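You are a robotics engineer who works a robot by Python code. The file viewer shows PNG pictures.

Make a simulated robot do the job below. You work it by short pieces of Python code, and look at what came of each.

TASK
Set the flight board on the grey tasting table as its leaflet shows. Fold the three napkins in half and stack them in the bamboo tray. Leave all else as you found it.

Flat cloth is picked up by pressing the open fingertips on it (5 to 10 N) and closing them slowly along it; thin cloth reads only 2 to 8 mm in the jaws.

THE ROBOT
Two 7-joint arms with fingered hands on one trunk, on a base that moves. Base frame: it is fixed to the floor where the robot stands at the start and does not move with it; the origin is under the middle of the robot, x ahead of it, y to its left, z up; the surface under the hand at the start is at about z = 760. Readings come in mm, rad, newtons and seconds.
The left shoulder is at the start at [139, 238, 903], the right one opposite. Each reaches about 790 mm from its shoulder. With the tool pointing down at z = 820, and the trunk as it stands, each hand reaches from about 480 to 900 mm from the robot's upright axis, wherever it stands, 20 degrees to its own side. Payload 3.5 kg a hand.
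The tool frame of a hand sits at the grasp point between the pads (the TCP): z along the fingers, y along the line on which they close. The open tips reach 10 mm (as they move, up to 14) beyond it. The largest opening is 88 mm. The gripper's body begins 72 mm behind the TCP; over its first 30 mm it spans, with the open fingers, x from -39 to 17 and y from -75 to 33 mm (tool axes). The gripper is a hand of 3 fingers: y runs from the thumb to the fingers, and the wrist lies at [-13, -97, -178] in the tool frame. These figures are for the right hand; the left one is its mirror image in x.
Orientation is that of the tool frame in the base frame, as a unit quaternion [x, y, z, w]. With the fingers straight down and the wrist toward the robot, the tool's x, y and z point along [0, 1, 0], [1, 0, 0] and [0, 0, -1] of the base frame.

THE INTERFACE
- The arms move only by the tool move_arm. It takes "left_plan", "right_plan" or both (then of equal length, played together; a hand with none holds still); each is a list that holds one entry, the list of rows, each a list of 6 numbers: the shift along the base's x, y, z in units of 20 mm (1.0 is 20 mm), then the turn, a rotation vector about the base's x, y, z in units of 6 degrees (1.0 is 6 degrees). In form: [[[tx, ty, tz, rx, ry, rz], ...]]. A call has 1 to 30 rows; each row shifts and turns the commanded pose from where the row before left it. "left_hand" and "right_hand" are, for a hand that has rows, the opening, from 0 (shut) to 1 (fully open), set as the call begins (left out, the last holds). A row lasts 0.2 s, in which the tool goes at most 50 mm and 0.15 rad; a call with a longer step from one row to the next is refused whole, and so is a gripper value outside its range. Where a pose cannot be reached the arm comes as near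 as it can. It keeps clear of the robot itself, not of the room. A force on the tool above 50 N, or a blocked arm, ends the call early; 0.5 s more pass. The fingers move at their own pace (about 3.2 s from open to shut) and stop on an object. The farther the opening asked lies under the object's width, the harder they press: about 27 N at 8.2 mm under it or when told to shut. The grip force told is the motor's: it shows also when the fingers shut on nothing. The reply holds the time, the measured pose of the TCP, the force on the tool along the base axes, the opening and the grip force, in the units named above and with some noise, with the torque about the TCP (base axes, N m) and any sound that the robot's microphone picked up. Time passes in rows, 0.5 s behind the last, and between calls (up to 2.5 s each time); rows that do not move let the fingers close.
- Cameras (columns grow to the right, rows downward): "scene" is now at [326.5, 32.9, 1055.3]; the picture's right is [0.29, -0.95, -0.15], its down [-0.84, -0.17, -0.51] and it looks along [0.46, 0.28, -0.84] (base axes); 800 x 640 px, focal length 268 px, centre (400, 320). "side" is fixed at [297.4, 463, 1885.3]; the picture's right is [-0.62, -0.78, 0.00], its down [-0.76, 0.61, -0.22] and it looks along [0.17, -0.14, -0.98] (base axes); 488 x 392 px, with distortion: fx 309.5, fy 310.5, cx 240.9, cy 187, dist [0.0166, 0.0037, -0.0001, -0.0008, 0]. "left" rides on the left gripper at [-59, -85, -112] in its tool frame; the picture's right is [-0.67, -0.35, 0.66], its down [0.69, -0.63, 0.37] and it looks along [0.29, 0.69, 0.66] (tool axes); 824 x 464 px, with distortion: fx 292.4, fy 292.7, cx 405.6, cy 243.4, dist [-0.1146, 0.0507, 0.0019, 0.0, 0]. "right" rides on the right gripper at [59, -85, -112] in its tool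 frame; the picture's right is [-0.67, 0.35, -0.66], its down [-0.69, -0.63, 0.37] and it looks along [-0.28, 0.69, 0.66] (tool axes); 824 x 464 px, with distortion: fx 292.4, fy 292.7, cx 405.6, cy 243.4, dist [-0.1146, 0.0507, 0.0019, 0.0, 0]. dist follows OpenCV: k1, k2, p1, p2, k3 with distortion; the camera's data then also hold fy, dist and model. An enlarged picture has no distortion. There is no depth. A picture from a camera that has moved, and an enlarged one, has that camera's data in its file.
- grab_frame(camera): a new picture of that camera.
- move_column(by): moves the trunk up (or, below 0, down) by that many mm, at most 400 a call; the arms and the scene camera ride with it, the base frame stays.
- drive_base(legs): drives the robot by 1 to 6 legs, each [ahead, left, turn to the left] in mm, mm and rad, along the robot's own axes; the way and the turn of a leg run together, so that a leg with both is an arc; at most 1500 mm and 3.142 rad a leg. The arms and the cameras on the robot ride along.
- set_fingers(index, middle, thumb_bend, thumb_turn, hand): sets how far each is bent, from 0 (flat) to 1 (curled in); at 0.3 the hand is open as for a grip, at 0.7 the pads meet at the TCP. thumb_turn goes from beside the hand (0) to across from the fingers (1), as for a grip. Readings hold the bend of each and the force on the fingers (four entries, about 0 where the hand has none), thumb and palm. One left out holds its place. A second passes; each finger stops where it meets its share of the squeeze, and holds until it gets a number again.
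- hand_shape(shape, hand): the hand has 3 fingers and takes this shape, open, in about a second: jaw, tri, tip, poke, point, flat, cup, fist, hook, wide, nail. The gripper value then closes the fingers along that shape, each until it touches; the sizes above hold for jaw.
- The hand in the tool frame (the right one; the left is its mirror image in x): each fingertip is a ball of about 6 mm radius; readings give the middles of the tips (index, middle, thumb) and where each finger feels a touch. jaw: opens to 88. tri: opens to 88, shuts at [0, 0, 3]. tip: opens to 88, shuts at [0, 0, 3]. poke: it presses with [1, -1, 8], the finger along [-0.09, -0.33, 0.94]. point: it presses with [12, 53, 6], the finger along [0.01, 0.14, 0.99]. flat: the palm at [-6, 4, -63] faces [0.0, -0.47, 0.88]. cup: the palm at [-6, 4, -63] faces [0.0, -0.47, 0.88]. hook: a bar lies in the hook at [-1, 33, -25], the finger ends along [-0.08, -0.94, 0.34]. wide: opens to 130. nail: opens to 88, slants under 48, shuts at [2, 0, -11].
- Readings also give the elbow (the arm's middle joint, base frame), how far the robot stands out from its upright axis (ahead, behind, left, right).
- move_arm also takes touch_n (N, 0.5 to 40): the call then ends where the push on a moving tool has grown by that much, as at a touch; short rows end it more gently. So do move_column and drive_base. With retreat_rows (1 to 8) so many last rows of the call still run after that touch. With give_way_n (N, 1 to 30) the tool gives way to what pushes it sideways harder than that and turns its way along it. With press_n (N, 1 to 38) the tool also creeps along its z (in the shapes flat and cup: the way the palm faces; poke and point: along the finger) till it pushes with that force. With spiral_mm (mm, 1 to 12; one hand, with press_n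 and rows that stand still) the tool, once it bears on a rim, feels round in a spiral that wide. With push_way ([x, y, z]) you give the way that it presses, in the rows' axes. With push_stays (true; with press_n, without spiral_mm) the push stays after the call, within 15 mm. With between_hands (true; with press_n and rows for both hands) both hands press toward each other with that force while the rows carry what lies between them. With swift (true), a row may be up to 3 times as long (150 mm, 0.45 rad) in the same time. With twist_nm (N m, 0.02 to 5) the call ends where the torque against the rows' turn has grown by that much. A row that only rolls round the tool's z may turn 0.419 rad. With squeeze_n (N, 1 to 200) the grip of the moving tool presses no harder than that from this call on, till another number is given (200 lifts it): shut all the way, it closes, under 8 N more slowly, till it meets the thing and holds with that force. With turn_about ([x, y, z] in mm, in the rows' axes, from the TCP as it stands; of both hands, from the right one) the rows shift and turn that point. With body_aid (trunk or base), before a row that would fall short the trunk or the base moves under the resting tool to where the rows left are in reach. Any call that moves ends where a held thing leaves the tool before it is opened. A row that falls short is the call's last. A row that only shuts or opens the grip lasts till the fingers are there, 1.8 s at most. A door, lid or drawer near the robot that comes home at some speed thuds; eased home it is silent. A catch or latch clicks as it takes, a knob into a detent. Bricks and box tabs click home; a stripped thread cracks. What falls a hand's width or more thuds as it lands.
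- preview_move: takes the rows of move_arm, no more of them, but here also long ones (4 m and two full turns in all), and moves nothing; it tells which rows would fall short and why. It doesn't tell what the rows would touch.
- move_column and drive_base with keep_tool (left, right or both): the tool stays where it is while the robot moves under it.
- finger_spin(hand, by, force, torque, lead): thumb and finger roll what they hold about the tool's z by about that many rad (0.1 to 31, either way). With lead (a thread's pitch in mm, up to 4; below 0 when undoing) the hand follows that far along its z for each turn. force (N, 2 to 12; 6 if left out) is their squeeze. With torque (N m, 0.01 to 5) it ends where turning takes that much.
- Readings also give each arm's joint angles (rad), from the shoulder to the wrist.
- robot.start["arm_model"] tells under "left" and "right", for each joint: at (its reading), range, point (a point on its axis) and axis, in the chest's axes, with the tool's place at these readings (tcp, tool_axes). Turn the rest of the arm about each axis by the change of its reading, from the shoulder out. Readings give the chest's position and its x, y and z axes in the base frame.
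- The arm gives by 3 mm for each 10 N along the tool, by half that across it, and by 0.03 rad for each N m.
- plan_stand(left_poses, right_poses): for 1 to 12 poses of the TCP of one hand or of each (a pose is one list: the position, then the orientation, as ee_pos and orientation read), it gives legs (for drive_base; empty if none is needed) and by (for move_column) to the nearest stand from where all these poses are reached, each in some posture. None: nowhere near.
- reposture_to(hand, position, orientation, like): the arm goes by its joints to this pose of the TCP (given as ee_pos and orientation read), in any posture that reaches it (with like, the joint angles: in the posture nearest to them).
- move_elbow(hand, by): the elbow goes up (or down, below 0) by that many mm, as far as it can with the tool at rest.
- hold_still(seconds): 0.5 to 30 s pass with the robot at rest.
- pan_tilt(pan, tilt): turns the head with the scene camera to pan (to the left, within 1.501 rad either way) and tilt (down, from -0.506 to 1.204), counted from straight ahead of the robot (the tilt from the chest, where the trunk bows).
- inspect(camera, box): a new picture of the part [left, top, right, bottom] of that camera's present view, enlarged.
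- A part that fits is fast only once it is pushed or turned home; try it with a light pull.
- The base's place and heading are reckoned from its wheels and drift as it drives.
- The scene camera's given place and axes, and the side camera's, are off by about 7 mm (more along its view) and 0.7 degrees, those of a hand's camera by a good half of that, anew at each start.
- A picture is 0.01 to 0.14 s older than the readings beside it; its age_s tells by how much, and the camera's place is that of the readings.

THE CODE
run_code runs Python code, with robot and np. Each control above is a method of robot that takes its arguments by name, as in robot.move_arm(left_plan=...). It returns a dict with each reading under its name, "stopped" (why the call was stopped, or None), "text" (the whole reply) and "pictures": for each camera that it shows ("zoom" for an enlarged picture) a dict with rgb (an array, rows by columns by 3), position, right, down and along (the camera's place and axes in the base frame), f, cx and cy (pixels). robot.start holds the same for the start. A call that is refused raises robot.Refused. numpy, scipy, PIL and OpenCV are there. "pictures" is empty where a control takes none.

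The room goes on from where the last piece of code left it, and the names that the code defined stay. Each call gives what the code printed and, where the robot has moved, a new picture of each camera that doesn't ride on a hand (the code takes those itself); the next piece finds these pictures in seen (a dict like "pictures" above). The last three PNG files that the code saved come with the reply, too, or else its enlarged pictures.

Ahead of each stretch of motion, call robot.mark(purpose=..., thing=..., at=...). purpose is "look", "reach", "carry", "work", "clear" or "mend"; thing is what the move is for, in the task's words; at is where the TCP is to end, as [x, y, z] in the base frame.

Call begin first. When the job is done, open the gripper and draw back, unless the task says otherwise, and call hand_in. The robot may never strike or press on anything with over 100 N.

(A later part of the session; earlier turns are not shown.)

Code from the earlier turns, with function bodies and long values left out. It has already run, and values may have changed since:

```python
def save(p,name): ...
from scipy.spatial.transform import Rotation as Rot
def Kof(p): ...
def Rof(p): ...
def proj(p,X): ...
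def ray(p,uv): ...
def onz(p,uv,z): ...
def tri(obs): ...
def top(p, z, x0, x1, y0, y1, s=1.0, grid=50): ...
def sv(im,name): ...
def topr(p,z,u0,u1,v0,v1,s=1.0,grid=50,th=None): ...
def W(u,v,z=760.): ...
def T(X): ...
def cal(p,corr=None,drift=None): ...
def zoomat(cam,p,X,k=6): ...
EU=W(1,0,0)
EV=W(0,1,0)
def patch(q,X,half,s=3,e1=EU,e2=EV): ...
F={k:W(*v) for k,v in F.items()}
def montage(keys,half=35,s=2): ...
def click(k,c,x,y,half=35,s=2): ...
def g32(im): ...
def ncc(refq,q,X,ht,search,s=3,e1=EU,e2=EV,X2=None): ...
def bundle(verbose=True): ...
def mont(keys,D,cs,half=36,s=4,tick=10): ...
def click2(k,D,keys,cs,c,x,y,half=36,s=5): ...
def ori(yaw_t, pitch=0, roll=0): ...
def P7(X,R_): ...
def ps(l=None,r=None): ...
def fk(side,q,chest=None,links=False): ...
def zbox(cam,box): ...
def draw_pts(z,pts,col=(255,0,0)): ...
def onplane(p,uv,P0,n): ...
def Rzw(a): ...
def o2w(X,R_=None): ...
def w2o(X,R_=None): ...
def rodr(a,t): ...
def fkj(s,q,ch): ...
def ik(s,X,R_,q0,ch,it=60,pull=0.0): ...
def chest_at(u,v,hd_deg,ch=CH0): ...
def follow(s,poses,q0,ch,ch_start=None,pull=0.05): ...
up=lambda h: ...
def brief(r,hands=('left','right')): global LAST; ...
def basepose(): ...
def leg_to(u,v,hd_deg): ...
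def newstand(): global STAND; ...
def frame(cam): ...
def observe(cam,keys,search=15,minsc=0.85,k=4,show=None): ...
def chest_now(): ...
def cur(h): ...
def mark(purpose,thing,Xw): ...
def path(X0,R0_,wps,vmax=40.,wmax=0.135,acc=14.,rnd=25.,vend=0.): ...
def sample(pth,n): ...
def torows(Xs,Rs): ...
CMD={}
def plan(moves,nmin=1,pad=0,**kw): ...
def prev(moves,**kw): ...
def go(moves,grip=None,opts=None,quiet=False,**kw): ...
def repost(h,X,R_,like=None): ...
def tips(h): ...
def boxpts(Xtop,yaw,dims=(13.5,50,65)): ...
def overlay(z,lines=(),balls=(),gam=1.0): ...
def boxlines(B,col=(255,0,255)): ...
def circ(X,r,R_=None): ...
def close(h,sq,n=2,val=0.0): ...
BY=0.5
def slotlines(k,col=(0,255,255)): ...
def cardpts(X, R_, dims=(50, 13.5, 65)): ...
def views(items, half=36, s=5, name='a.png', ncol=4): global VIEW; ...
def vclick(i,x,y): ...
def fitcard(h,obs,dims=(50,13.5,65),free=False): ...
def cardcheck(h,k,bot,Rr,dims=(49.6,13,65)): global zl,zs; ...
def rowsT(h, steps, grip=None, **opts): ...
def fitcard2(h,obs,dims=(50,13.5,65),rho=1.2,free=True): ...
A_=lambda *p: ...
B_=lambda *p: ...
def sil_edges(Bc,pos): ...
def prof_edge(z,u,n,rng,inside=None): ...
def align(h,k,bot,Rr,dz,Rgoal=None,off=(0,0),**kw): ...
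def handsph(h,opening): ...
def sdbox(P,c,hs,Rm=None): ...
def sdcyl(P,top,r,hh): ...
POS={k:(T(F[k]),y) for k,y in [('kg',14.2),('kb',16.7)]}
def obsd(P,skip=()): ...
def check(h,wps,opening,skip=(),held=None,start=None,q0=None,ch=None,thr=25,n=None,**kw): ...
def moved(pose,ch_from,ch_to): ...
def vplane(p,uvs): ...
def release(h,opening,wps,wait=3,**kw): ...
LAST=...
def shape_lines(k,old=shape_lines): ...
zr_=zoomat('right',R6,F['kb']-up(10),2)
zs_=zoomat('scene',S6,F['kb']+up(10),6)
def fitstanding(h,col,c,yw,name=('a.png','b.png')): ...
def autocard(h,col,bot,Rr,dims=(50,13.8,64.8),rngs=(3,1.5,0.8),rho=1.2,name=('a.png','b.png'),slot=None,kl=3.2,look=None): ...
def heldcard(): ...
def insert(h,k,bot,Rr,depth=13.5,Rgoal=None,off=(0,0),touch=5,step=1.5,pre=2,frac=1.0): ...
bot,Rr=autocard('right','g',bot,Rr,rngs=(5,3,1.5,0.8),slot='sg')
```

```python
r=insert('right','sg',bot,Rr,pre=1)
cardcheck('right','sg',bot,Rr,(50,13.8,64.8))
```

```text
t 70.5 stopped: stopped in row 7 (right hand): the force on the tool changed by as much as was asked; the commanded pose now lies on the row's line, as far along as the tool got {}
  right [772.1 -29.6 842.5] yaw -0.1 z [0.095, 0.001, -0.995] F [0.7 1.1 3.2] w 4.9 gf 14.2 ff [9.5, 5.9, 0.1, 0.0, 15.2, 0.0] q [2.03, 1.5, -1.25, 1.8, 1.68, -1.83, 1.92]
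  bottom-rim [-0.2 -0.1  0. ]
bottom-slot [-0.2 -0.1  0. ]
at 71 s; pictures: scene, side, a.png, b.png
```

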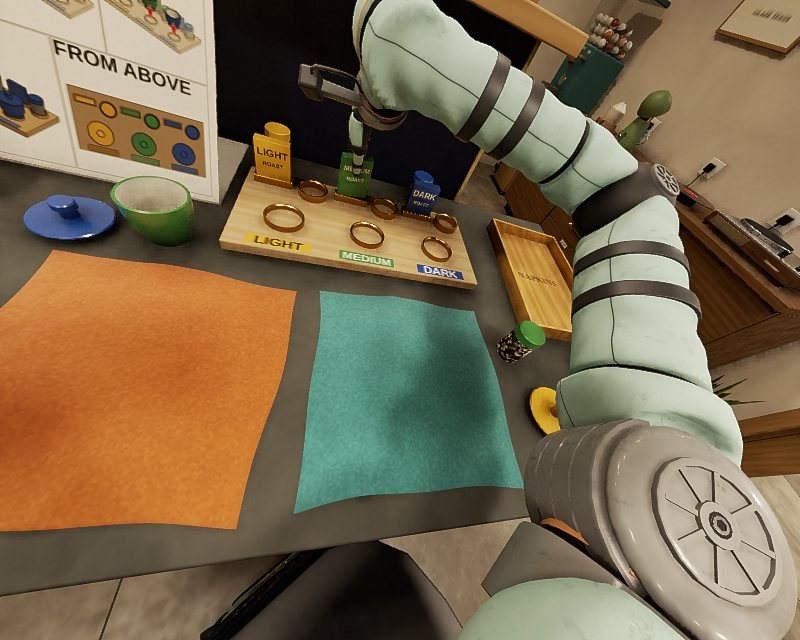

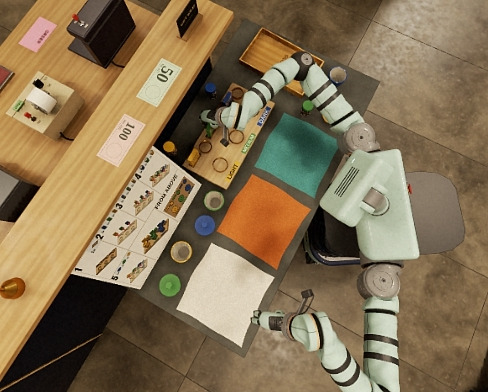

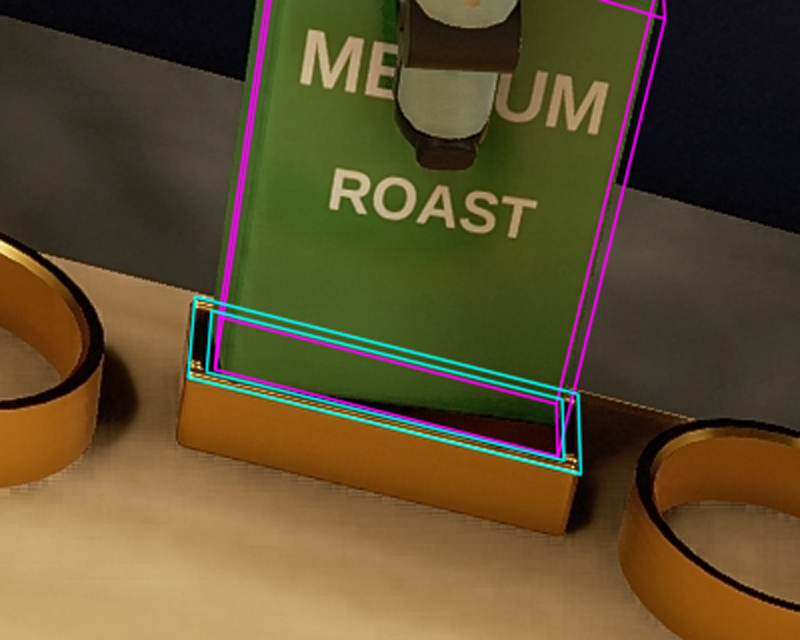

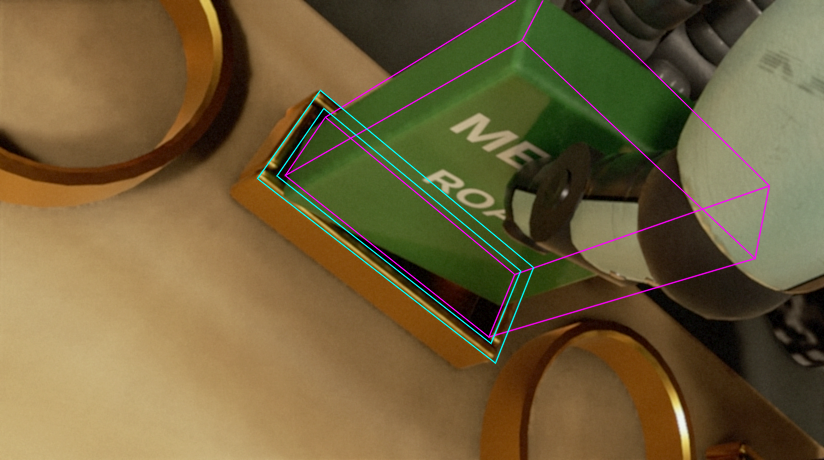

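```python
mark('mend','MEDIUM roast card',F['sg']+up(42))
r=rowsT('right',[(0,0,2),(0,0,1.5),(0,0,0),(0,0,0)],squeeze_n=7)
bot,Rr=autocard('right','g',bot,Rot.from_rotvec(np.radians([5,0,-12])),rngs=(5,3,1.5,0.8),slot='sg'); print(LAST['right_fingertips'],LAST['right_bend'])
```

```text
t 71.7 stopped: None {}
  right [772.7 -29.6 845.4] yaw -0.2 z [0.095, 0.001, -0.995] F [2.  2.  0.2] w 5.5 gf 7.1 ff [6.8, 1.4, 0.0, 0.1, 8.1, 0.0] q [2.04, 1.5, -1.25, 1.8, 1.68, -1.83, 1.92]
bottom(tool) [-1.4 -7.7 50.7] rot [ 3.6 -0.9  0.6] inl 196 / 200  yaw -0.9 down [0.033, -0.015, -0.999] bottom-slot [1.75, 1.4, 3.0]
[[5.8, 7.8, 5.0], [-9.8, 7.9, 3.0], [1.3, -15.0, 3.0]] [0.65, 0.68, 0.64, 1.0]
at 72 s; pictures: scene, side, a.png, b.png
```

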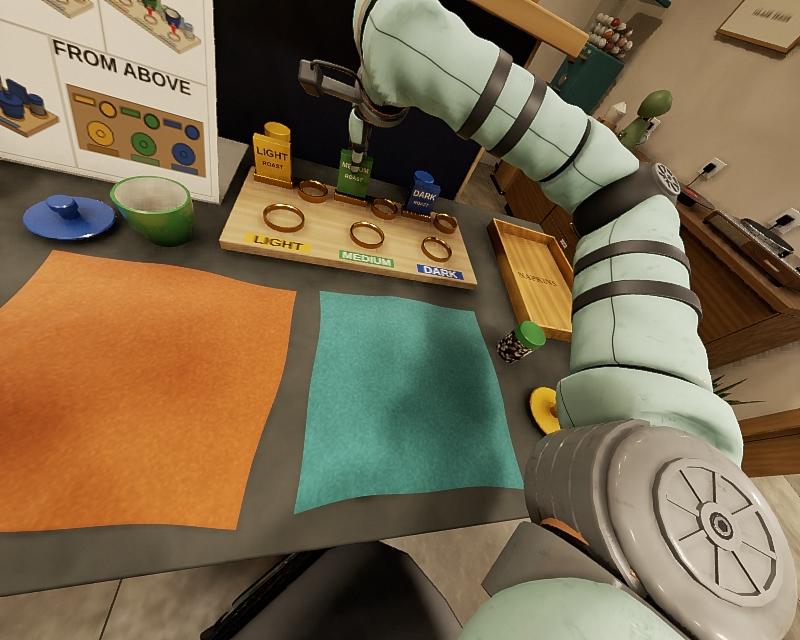

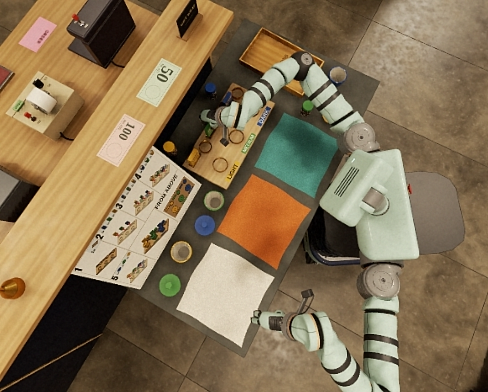

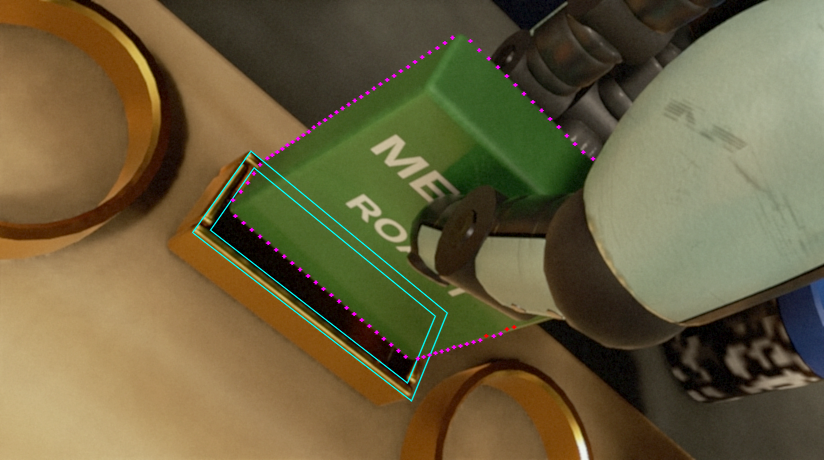

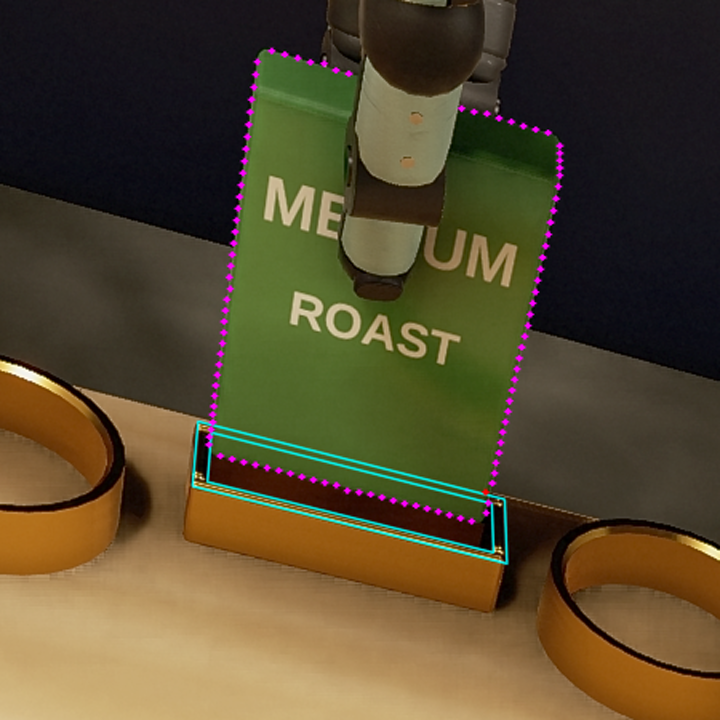

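```python
for i in range(4):
    LAST=robot.hold_still(seconds=0.5)
    bot,Rr=autocard('right','g',bot,Rr,rngs=(5,3,1.5,0.8),slot='sg'); print('   ',LAST['time'],LAST['right_fingertips'],LAST['right_bend'],LAST['right_finger forces'])
```

```text
bottom(tool) [-1.4 -7.5 50.6] rot [ 3.3 -1.   0.5] inl 194 / 199  yaw -0.7 down [0.038, -0.016, -0.999] bottom-slot [1.85, 1.36, 3.0]
    72.2 [[5.8, 7.8, 5.0], [-9.8, 7.9, 3.0], [1.3, -15.0, 3.0]] [0.65, 0.68, 0.64, 1.0] [6.8, 1.4, 0.1, 0.1, 8.3, 0.0]
bottom(tool) [-1.4 -7.5 50.6] rot [ 3.3 -1.   0.5] inl 195 / 199  yaw -0.8 down [0.038, -0.016, -0.999] bottom-slot [1.85, 1.37, 3.0]
    72.8 [[5.8, 7.8, 5.0], [-9.8, 7.9, 3.0], [1.3, -15.0, 3.0]] [0.65, 0.68, 0.64, 1.0] [6.8, 1.4, 0.1, 0.1, 8.4, 0.0]
bottom(tool) [-1.7 -7.9 50.5] rot [ 4.2 -0.8 -2.7] inl 181 / 199  yaw 2.5 down [0.022, -0.014, -1.0] bottom-slot [1.42, 1.05, 3.1]
    73.3 [[5.8, 7.8, 5.0], [-8.6, 9.3, 3.6], [-0.2, -14.2, 1.6]] [0.66, 0.67, 0.63, 1.0] [6.6, 1.8, 0.1, 0.1, 8.4, 0.0]
bottom(tool) [-1.7 -8.  50.6] rot [ 4.3 -0.7 -2.8] inl 185 / 199  yaw 2.5 down [0.02, -0.014, -1.0] bottom-slot [1.43, 1.03, 3.03]
    73.8 [[5.8, 7.8, 5.0], [-8.6, 9.3, 3.6], [-0.2, -14.2, 1.6]] [0.66, 0.67, 0.63, 1.0] [6.6, 1.8, 0.0, 0.0, 8.4, 0.1]
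at 74 s; pictures: scene, side, a.png, b.png
```

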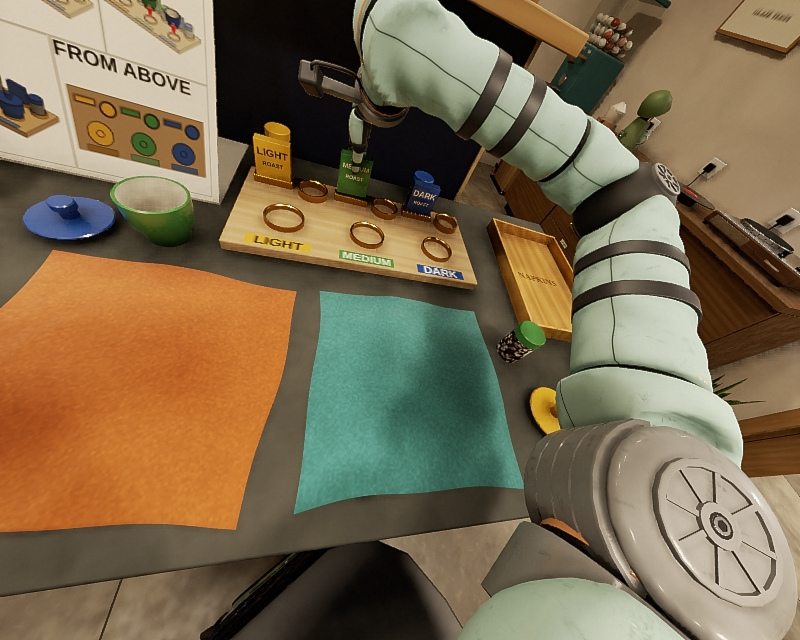

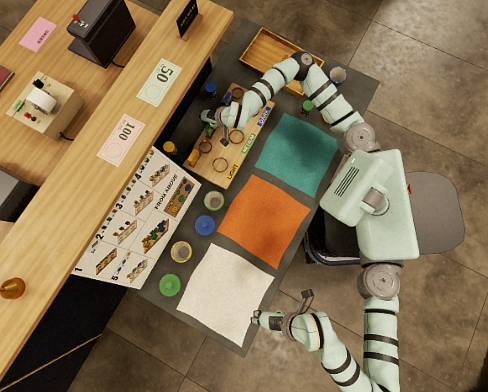

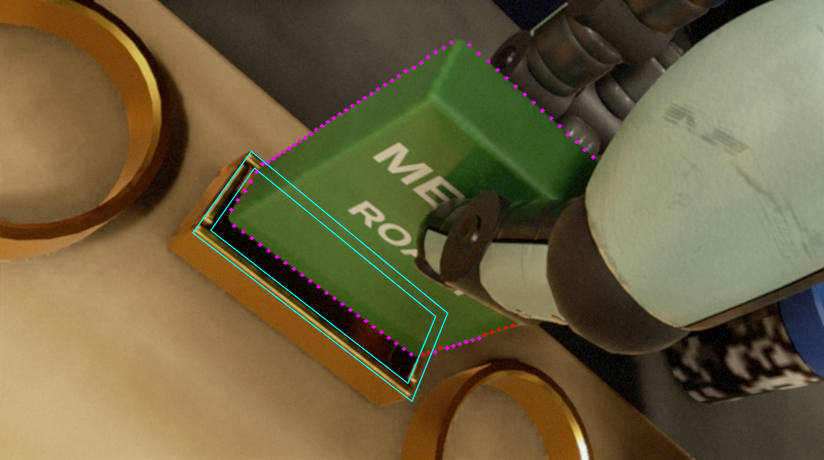

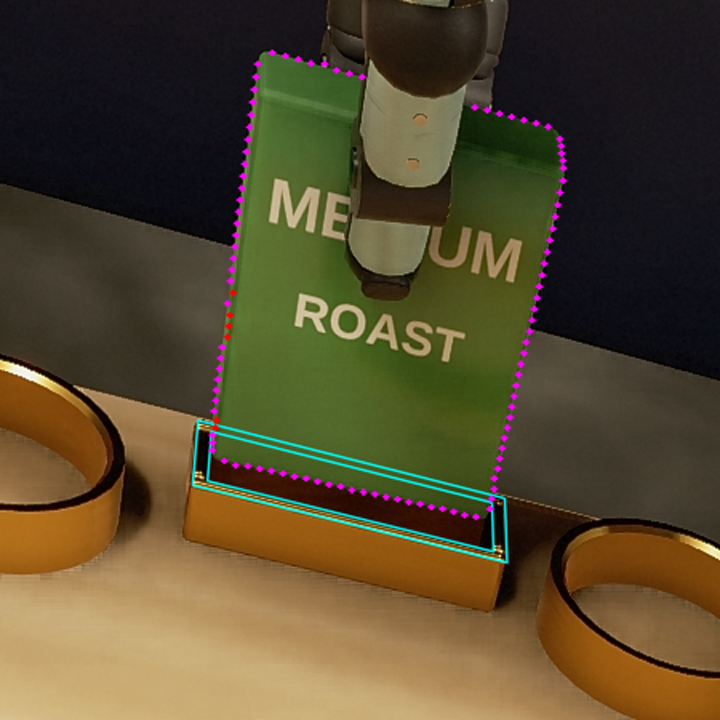

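```python
mark('carry','MEDIUM roast card',F['sg']+up(42))
X,R_=cur('right'); Rt=ori(BY)*Rr.inv(); Xs=F['sg']-Rt.apply(bot)
Xs_=[X,Xs+up(1.6)]+[Xs+up(1.6-2.1*i) for i in range(1,8)]; Rs=[R_]+[Rt]*8
r=robot.move_arm(right_plan=[torows(np.array(Xs_),Rot.concatenate(Rs))],touch_n=5); CMD['right']=None; brief(r,('right',))
cardcheck('right','sg',bot,Rr,(50,13.8,64.8))
```

```text
t 75.5 stopped: stopped in row 6 (right hand): the force on the tool changed by as much as was asked; the commanded pose now lies on the row's line, as far along as the tool got {}
  right [772.5 -31.6 838.2] yaw -2.1 z [0.078, 0.007, -0.997] F [1.2 1.3 0.5] w 6.4 gf 6.9 ff [6.7, 1.5, 0.0, 0.1, 8.4, 0.1] q [2.03, 1.5, -1.25, 1.79, 1.69, -1.84, 1.96]
bottom-slot [ 0.3 -0.4 -4. ]
at 76 s; pictures: scene, side, a.png, b.png
```

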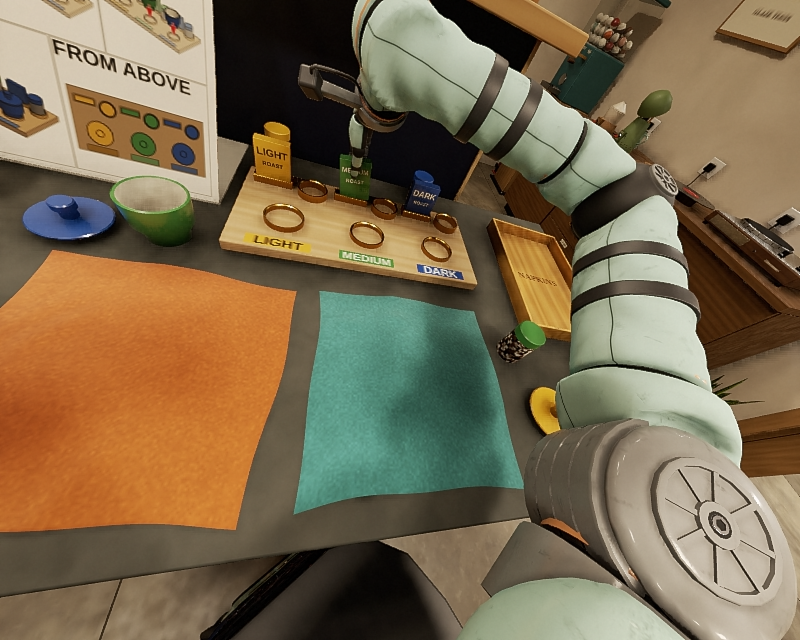

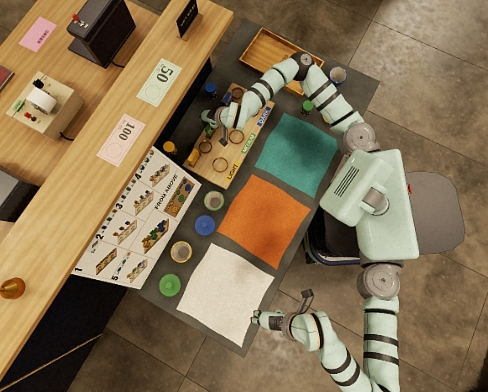

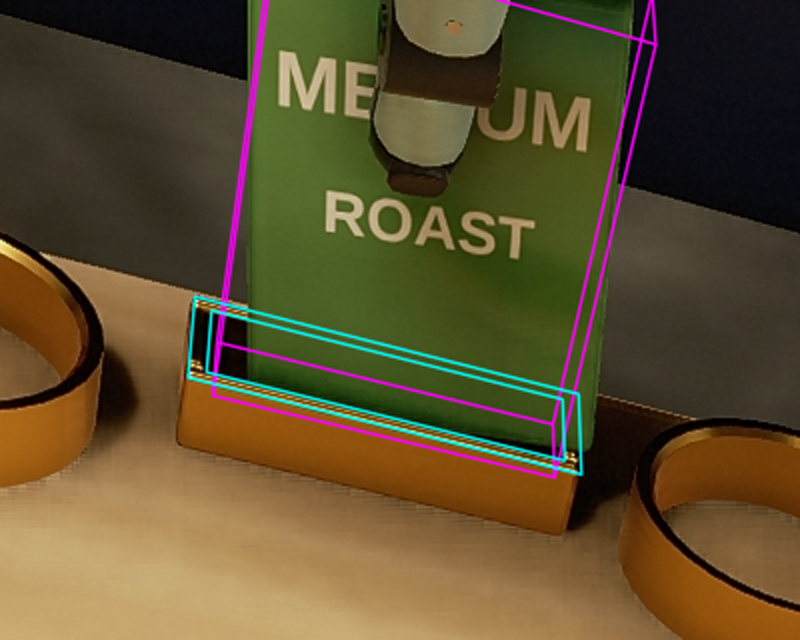

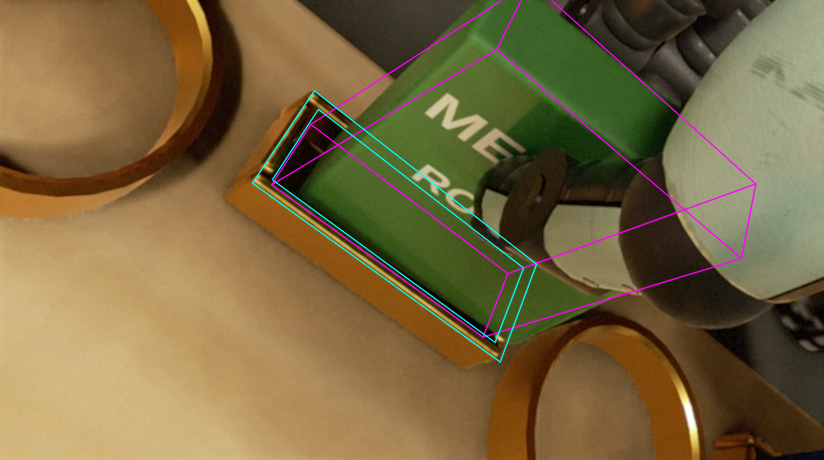

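```python
bot,Rr=autocard('right','g',bot+[-6,0,-1],Rr*Rot.from_rotvec(np.radians([0,-7,0])),rngs=(4,2.5,1.5,0.8),slot='sg')
X,R_=cur('right'); Rc=R_*Rr; Xb=X+R_.apply(bot)
print('left end',T(Xb+Rc.apply([25,0,0])-F['sg']),'right end',T(Xb+Rc.apply([-25,0,0])-F['sg']))
```

```text
bottom(tool) [-6.5 -8.  48.7] rot [ 4.4 -8.3 -2.1] inl 167 / 186  yaw -0.3 down [-0.002, -0.135, -0.991] bottom-slot [0.05, -5.18, -2.23]
left end [ 0.2 19.6 -5.6] right end [ -0.1 -30.    1.2]
at 76 s; pictures: a.png, b.png
```

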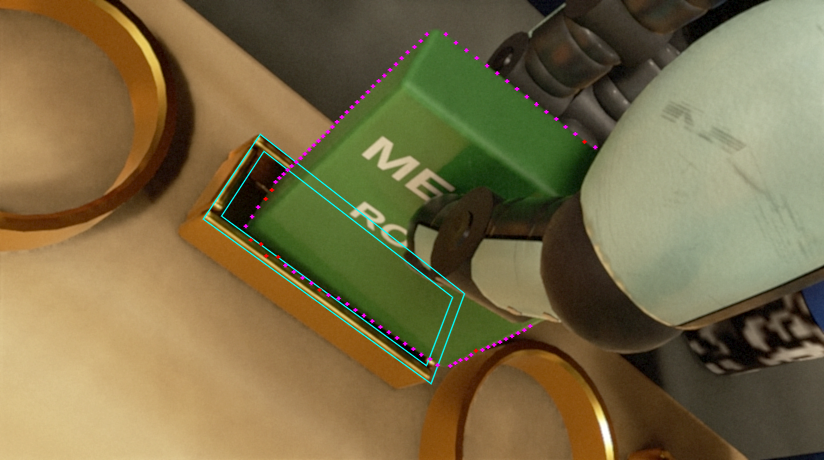

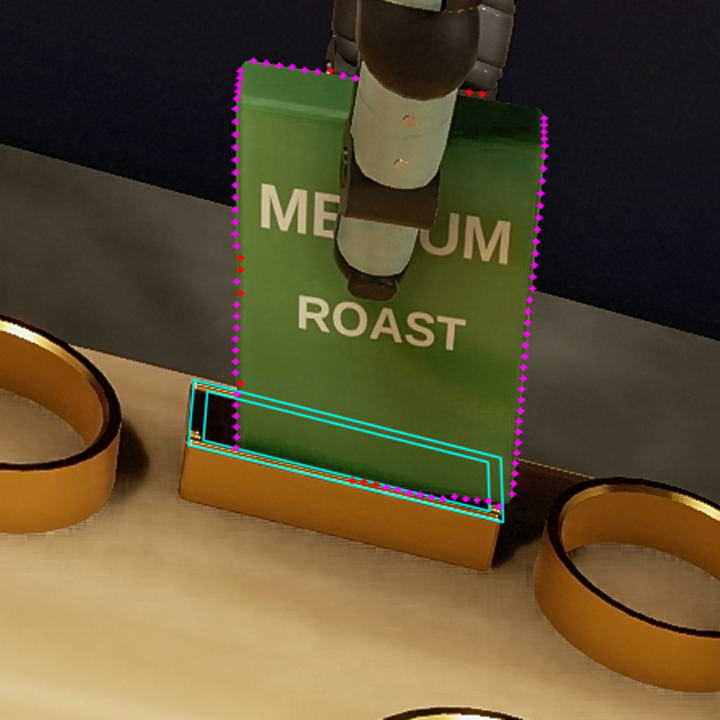

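```python
mark('mend','MEDIUM roast card',F['sg']+up(42))
cl=bot+Rr.apply([25,0,0])   # left bottom corner in tool axes
C0=X+R_.apply(cl); EVb=Rzw(np.radians(BY)).apply(EV)
C1=F['sg']+25.4*EVb+up(-4.8); Rt=ori(BY)*Rr.inv(); rv=(Rt*R_.inv()).as_rotvec()
seq=[(C0,0),(C0+(C1-C0)*[.4,.4,1],0),(C1,0.05),(C1,0.3),(C1,0.65),(C1,1)]+[(C1-0.3*EVb-up(1.7*i),1) for i in range(1,6)]
Rs=[Rot.from_rotvec(rv*t)*R_ for _,t in seq]; Xs_=[c-Rx.apply(cl) for (c,_),Rx in zip(seq,Rs)]
r=robot.move_arm(right_plan=[torows(np.array(Xs_),Rot.concatenate(Rs))],touch_n=6); CMD['right']=None; brief(r,('right',))
bot2,Rr2=autocard('right','g',bot,Rr,rngs=(4,2.5,1.5,0.8),slot='sg')
```

```text
t 77.8 stopped: None {}
  right [771.7 -33.1 829.8] yaw -1.9 z [0.079, 0.146, -0.986] F [1.5 2.8 4. ] w 6.4 gf 6.9 ff [6.7, 2.1, 0.1, 0.0, 8.2, 0.1] q [1.94, 1.58, -1.21, 1.85, 1.62, -1.64, 1.94]
bottom(tool) [-7.3 -3.8 46.8] rot [-1.1 -9.4 -1.9] inl 134 / 167  yaw -0.0 down [0.097, -0.017, -0.995] bottom-slot [3.38, -1.03, -8.92]
at 78 s; pictures: scene, side, a.png, b.png
```

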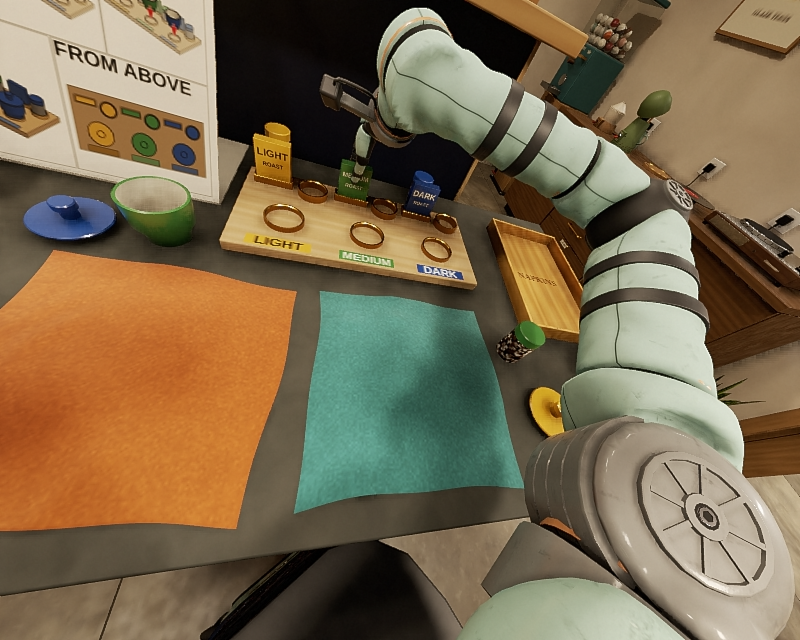

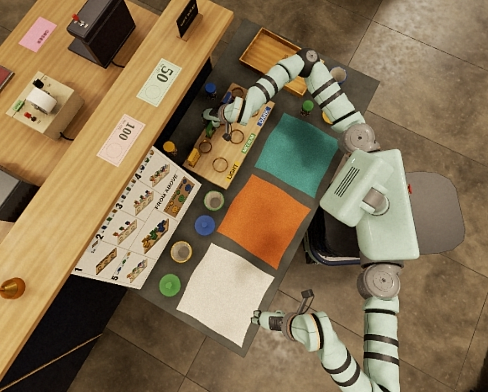

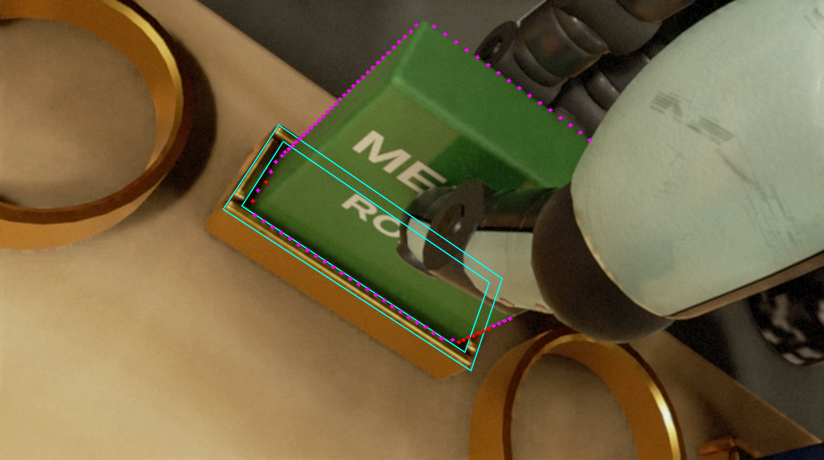

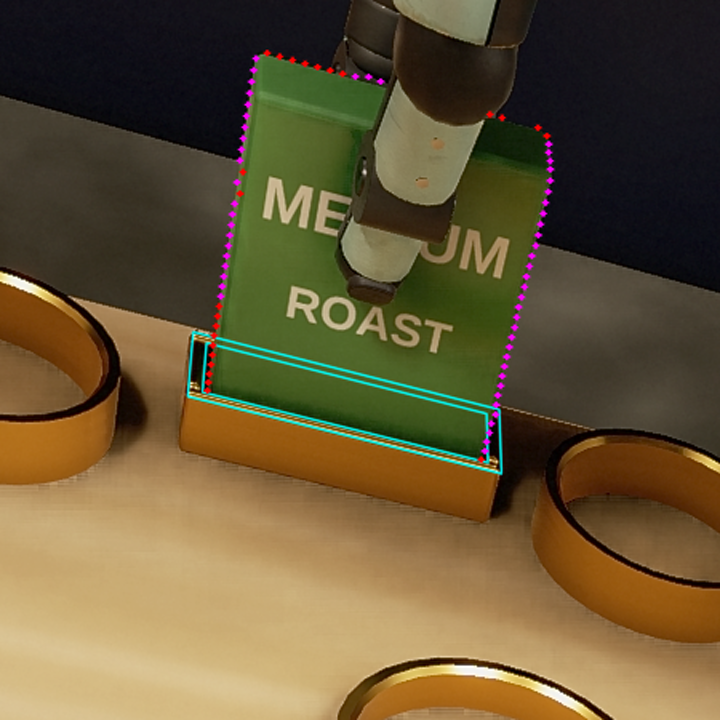

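```python
POS['kg']=(T(F['sg'])+up(54.5),0.5)
for k in ['jy','jb','jg','uy','ug','ub','ly','lg','lb']: POS[k]=(T(F[k]),0); print(k,T(F[k]))
X,R_=cur('right'); CMD['right']=None
JZ=19.
Rj=ori(20); Xj=F['jy']-up(JZ)
wp=[(X+up(12)-3*EU,R_),(X+up(46)-3*EU,ori(0,5)),(W(822,20,872),ori(15,14)),(F['jy']+up(22)-2*EU,ori(20,14))]
s,q=check('right',wp,lambda t:min(56,36+60*t),thr=30,rnd=15,vmax=28,acc=10); prev({'right':wp},rnd=15,vmax=28,acc=10)
s,q=check('right',[(Xj,Rj)],56,start=s,q0=q,thr=30)
```

```text
jy [865.5 102.  819.8]
jb [ 851.8 -172.7  820. ]
jg [ 495.4 -286.8  820. ]
uy [631.9 398.5 818.6]
ug [623.4 193.9 818.6]
ub [ 452.  -456.   818.6]
ly [ 399.5 -320.8  791.4]
lg [615.9 515.5 791.4]
lb [614.8 282.4 791.4]
 ik err 0.0 margin j4 0.65 q [1.95, 1.09, -1.11, 1.23, 1.32, -1.37, 1.28] elbow [ 596.9 -205.4  935.2] {'wall': (13.6, 7, 1.0), 'kg': (6.2, 10, 0.0), 'jy': (11.6, 10, 1.0), 'holders': (29.2, 10, 0.0)}
11 rows: every row is in reach
 ik err 0.0 margin j4 0.88 q [1.96, 0.94, -1.07, 0.92, 1.53, -1.48, 1.08] elbow [ 594.1 -162.3  925.7] {'wall': (4.0, 7, 1.0), 'leaflet': (23.3, 21, 1.0), 'table': (29.8, 0, 1.0), 'board': (29.6, 10, 1.0), 'jy': (6.9, 0, 0.5)}
at 78 s; pictures: scene, side
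```

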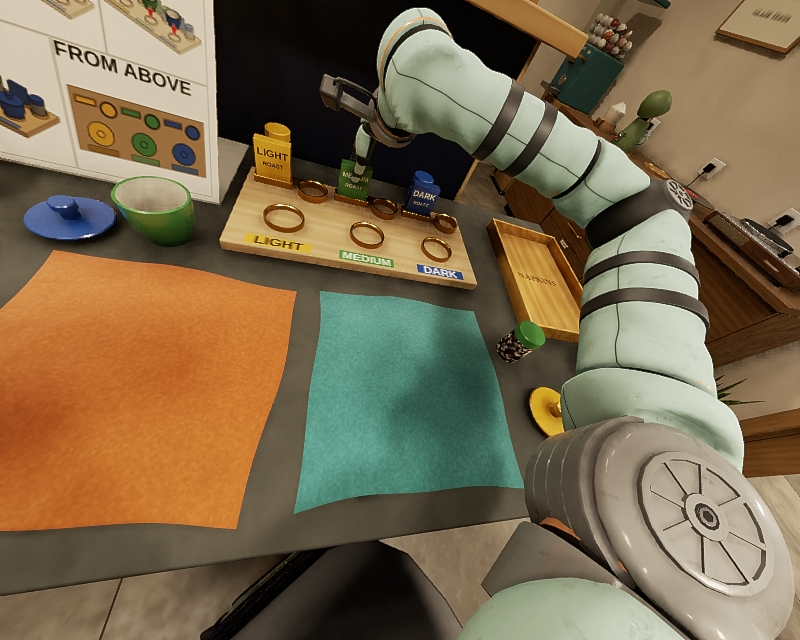

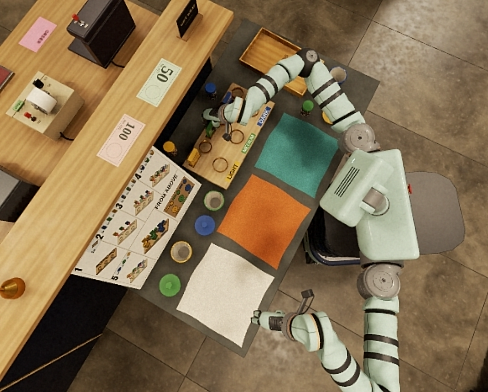

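```python
Xo=W(871.5,-427.5,849.3); Ro=ori(16.7)
for n,a,b in [('PIP',(568,54),(403,158)),('DIP',(514,101),(377,218)),('tip',(494,140),(378,263))]:
    P,e=tri([(cal(zr_),a),(cal(zs_),b)]); print(n,Ro.inv().apply(P-Xo),e)
S_,r_=handsph('right',33.2); sv(overlay(zs_,[],[(Xo+Ro.apply(p),r) for p,r in zip(S_,r_)],0.7),'a.png')
```

```text
PIP [ 13.5  34.9 -28.3] [[-0.8, 1.2], [0.0, -1.2]]
DIP [12.  29.2 -7.8] [[0.9, -1.9], [0.3, 1.8]]
tip [ 6.4 21.8  3.9] [[-0.5, 1.1], [-0.3, -1.0]]
at 78 s; pictures: a.png
```

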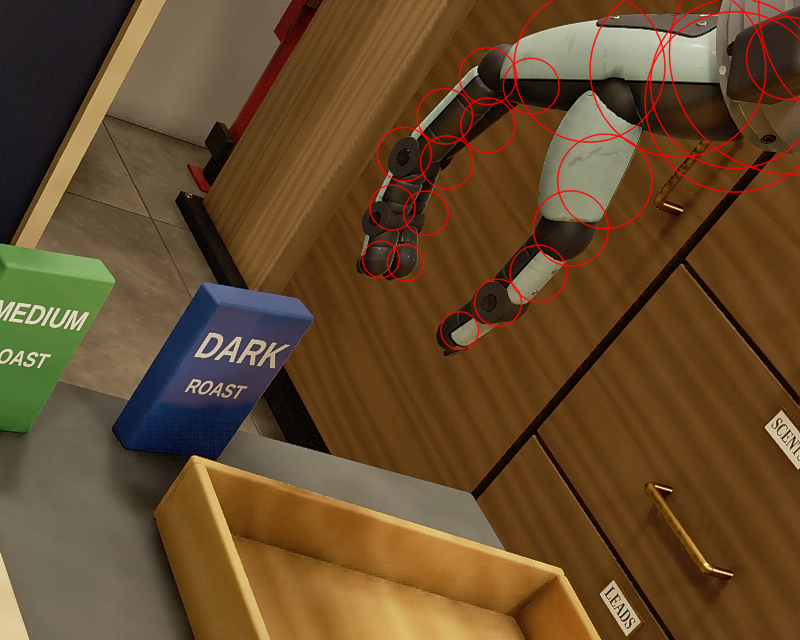

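```python
mark('reach','yellow bean jar',Xj)
r=release('right',55,wp,wait=4,rnd=15,vmax=28,acc=10)
R8=frame('right'); S8=frame('scene')
def revlines(Xb,Rm,prof,col=(255,0,255)): return [(circ(Xb+Rm.apply([0,0,z]),r,Rm),col) for r,z in prof]
I3=Rot.identity()
JP=[(19,0),(19,47),(20,47),(20,60)]
sv(overlay(zoomat('right',R8,F['jy']-up(25),2),revlines(F['jy']-up(60),I3,JP),[],0.75),'a.png')
sv(overlay(zoomat('scene',S8,F['jg']-up(30),6),revlines(F['jg']-up(60),I3,JP),[],0.75),'b.png')
sv(overlay(zoomat('scene',S8,F['sg']+up(20),2.8),sum([boxlines(boxpts(F[k]+up(54.3),BY,(13.8,50,65))) for k in['sy','sg','sb']],[]),[],0.75),'c.png')
```

```text
t 82.5 stopped: None {}
  right [864.4 102.1 839.7] yaw 19.9 z [0.225, 0.08, -0.971] F [2.1 2.4 0.2] w 57.0 gf 0.0 ff [0.0, 0.0, 0.0, 0.0, 0.0, 0.1] q [1.98, 1.1, -1.16, 1.22, 1.34, -1.35, 1.28]
at 82 s; pictures: scene, side, a.png, b.png, c.png
```

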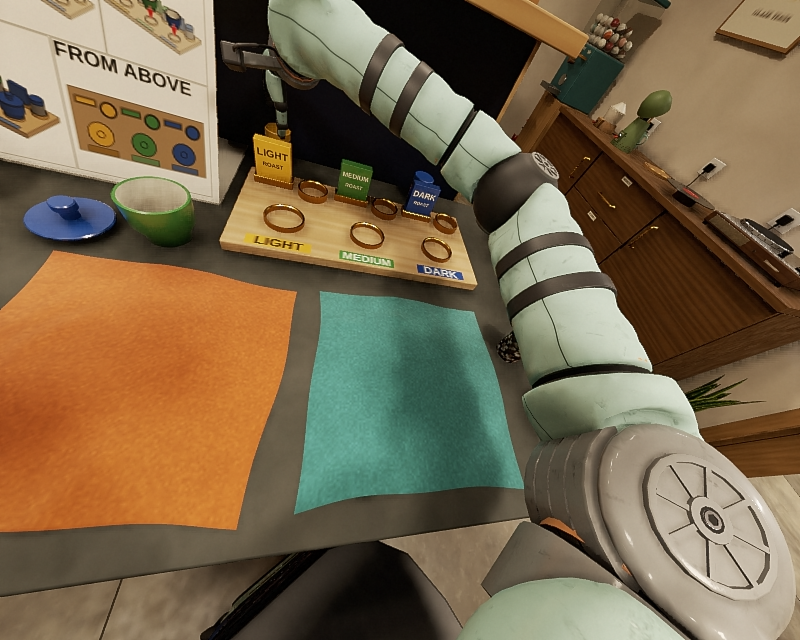

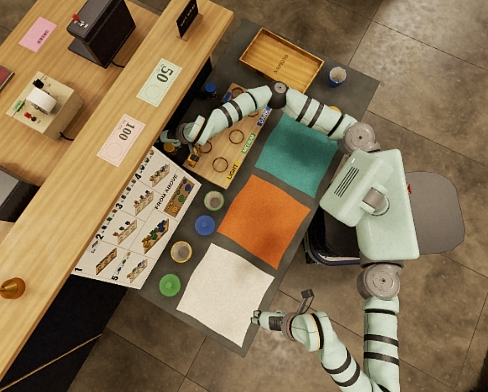

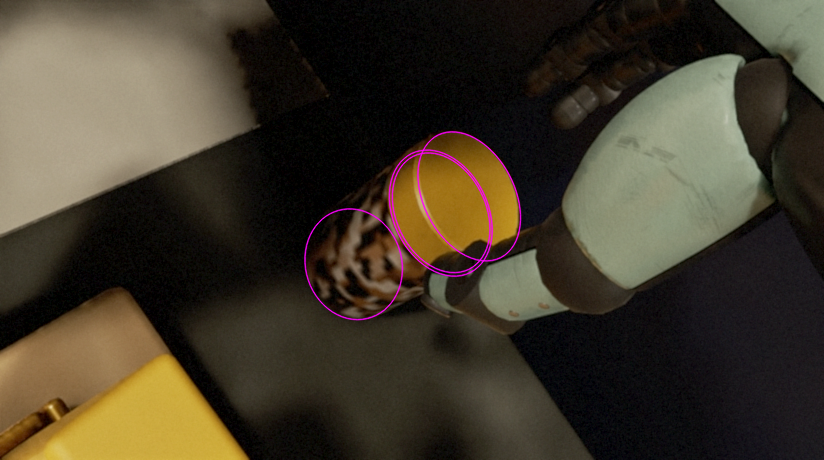

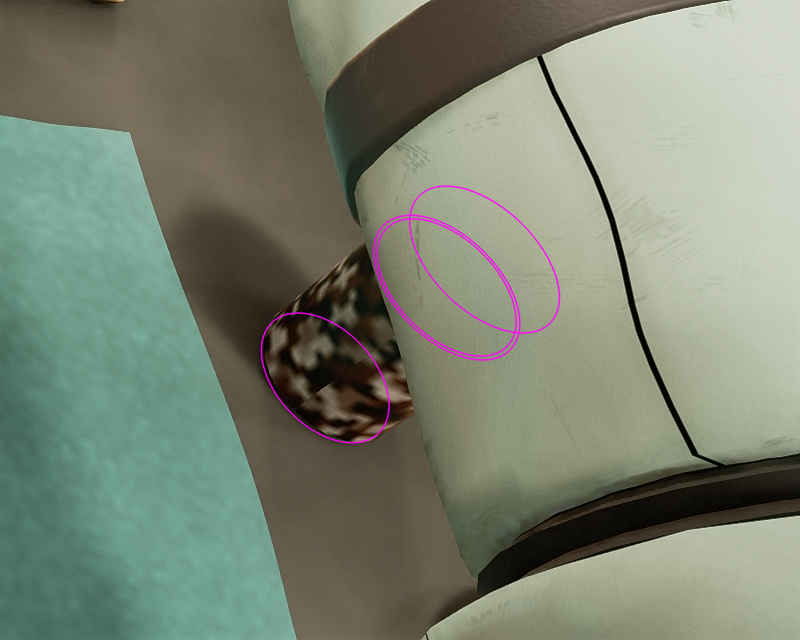

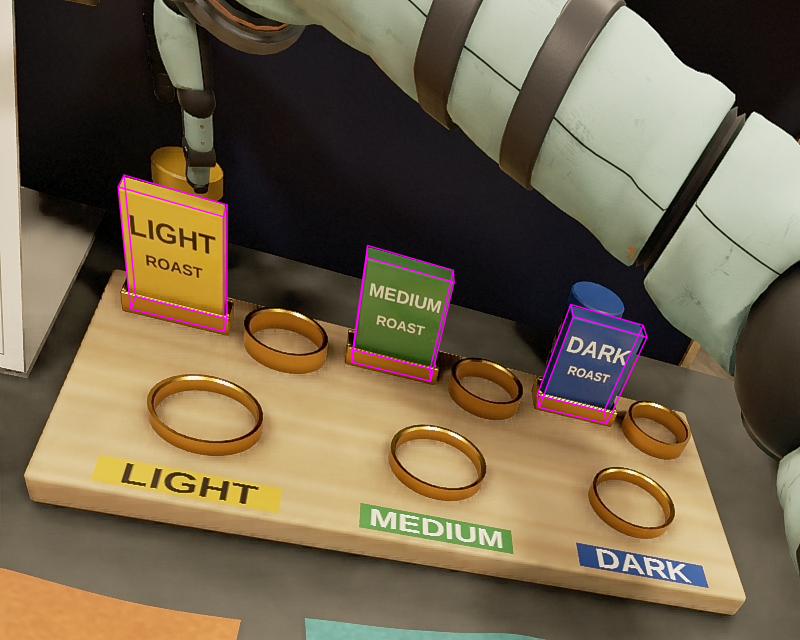

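```python
Xj=F['jy']-up(JZ)+Rj.apply([0,0.5,0])
r=go({'right':[(Xj+up(16)-1*EU,ori(20,5)),(Xj,Rj)]},vmax=12,acc=6,rnd=10)
r=close('right',10); print(r['right_fingertips'])
def heldjar():
    return np.array([[0,0,-1],[0,0,10],[0,0,22.]]+[[14*np.cos(a),14*np.sin(a),35] for a in np.arange(8)*np.pi/4]),np.array([20,19.5,19.5]+[6.5]*8)
wp=[(Xj+up(14)-3*EU,Rj),(W(840,50,843),ori(10)),(W(800,32,846),ori(4)),(F['ry']+up(41+8),ori(3))]
check('right',wp,40,skip=['jy'],held=heldjar(),vmax=26,acc=9,rnd=20,thr=22); prev({'right':wp},vmax=26,acc=9,rnd=20);
```

```text
t 84.8 stopped: None {}
  right [867.2 101.8 798.1] yaw 20.0 z [0.001, 0.001, -1.0] F [0.7 1.2 1. ] w 57.0 gf 0.1 ff [0.0, 0.1, 0.0, 0.0, 0.0, 0.0] q [1.98, 0.96, -1.13, 0.91, 1.56, -1.44, 1.08]
  >> ["right joints allow a turn about the tool's z of: [0.698, -0.698]"]
t 86.7 stopped: None {}
  right [867.1 101.5 798.2] yaw 20.0 z [0.001, 0.001, -1.0] F [1.  1.2 1.2] w 31.4 gf 10.1 ff [6.2, 2.9, 0.0, 0.1, 9.2, 0.0] q [1.98, 0.96, -1.13, 0.92, 1.56, -1.44, 1.08]
[[4.7, 21.0, 3.2], [-10.0, 19.1, 3.2], [-0.2, -26.1, 3.1]]
 ik err 0.0 margin j4 0.85 q [2.05, 1.3, -1.21, 1.66, 1.78, -1.92, 1.94] elbow [ 587.4 -261.6  969.7] {'counter': (21.8, 20, 0.26), 'wall': (6.9, 7, 0.0), 'held>table': (-1.7, 2, 0.0), 'held>board': (18.0, 2, 1.0), 'held>kg': (18.6, 7, 0.95), 'held>ky': (15.7, 3, 0.79), 'held>holders': (7.5, 2, 1.0)}
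9 rows: every row is in reach
at 87 s; pictures: scene, side
```

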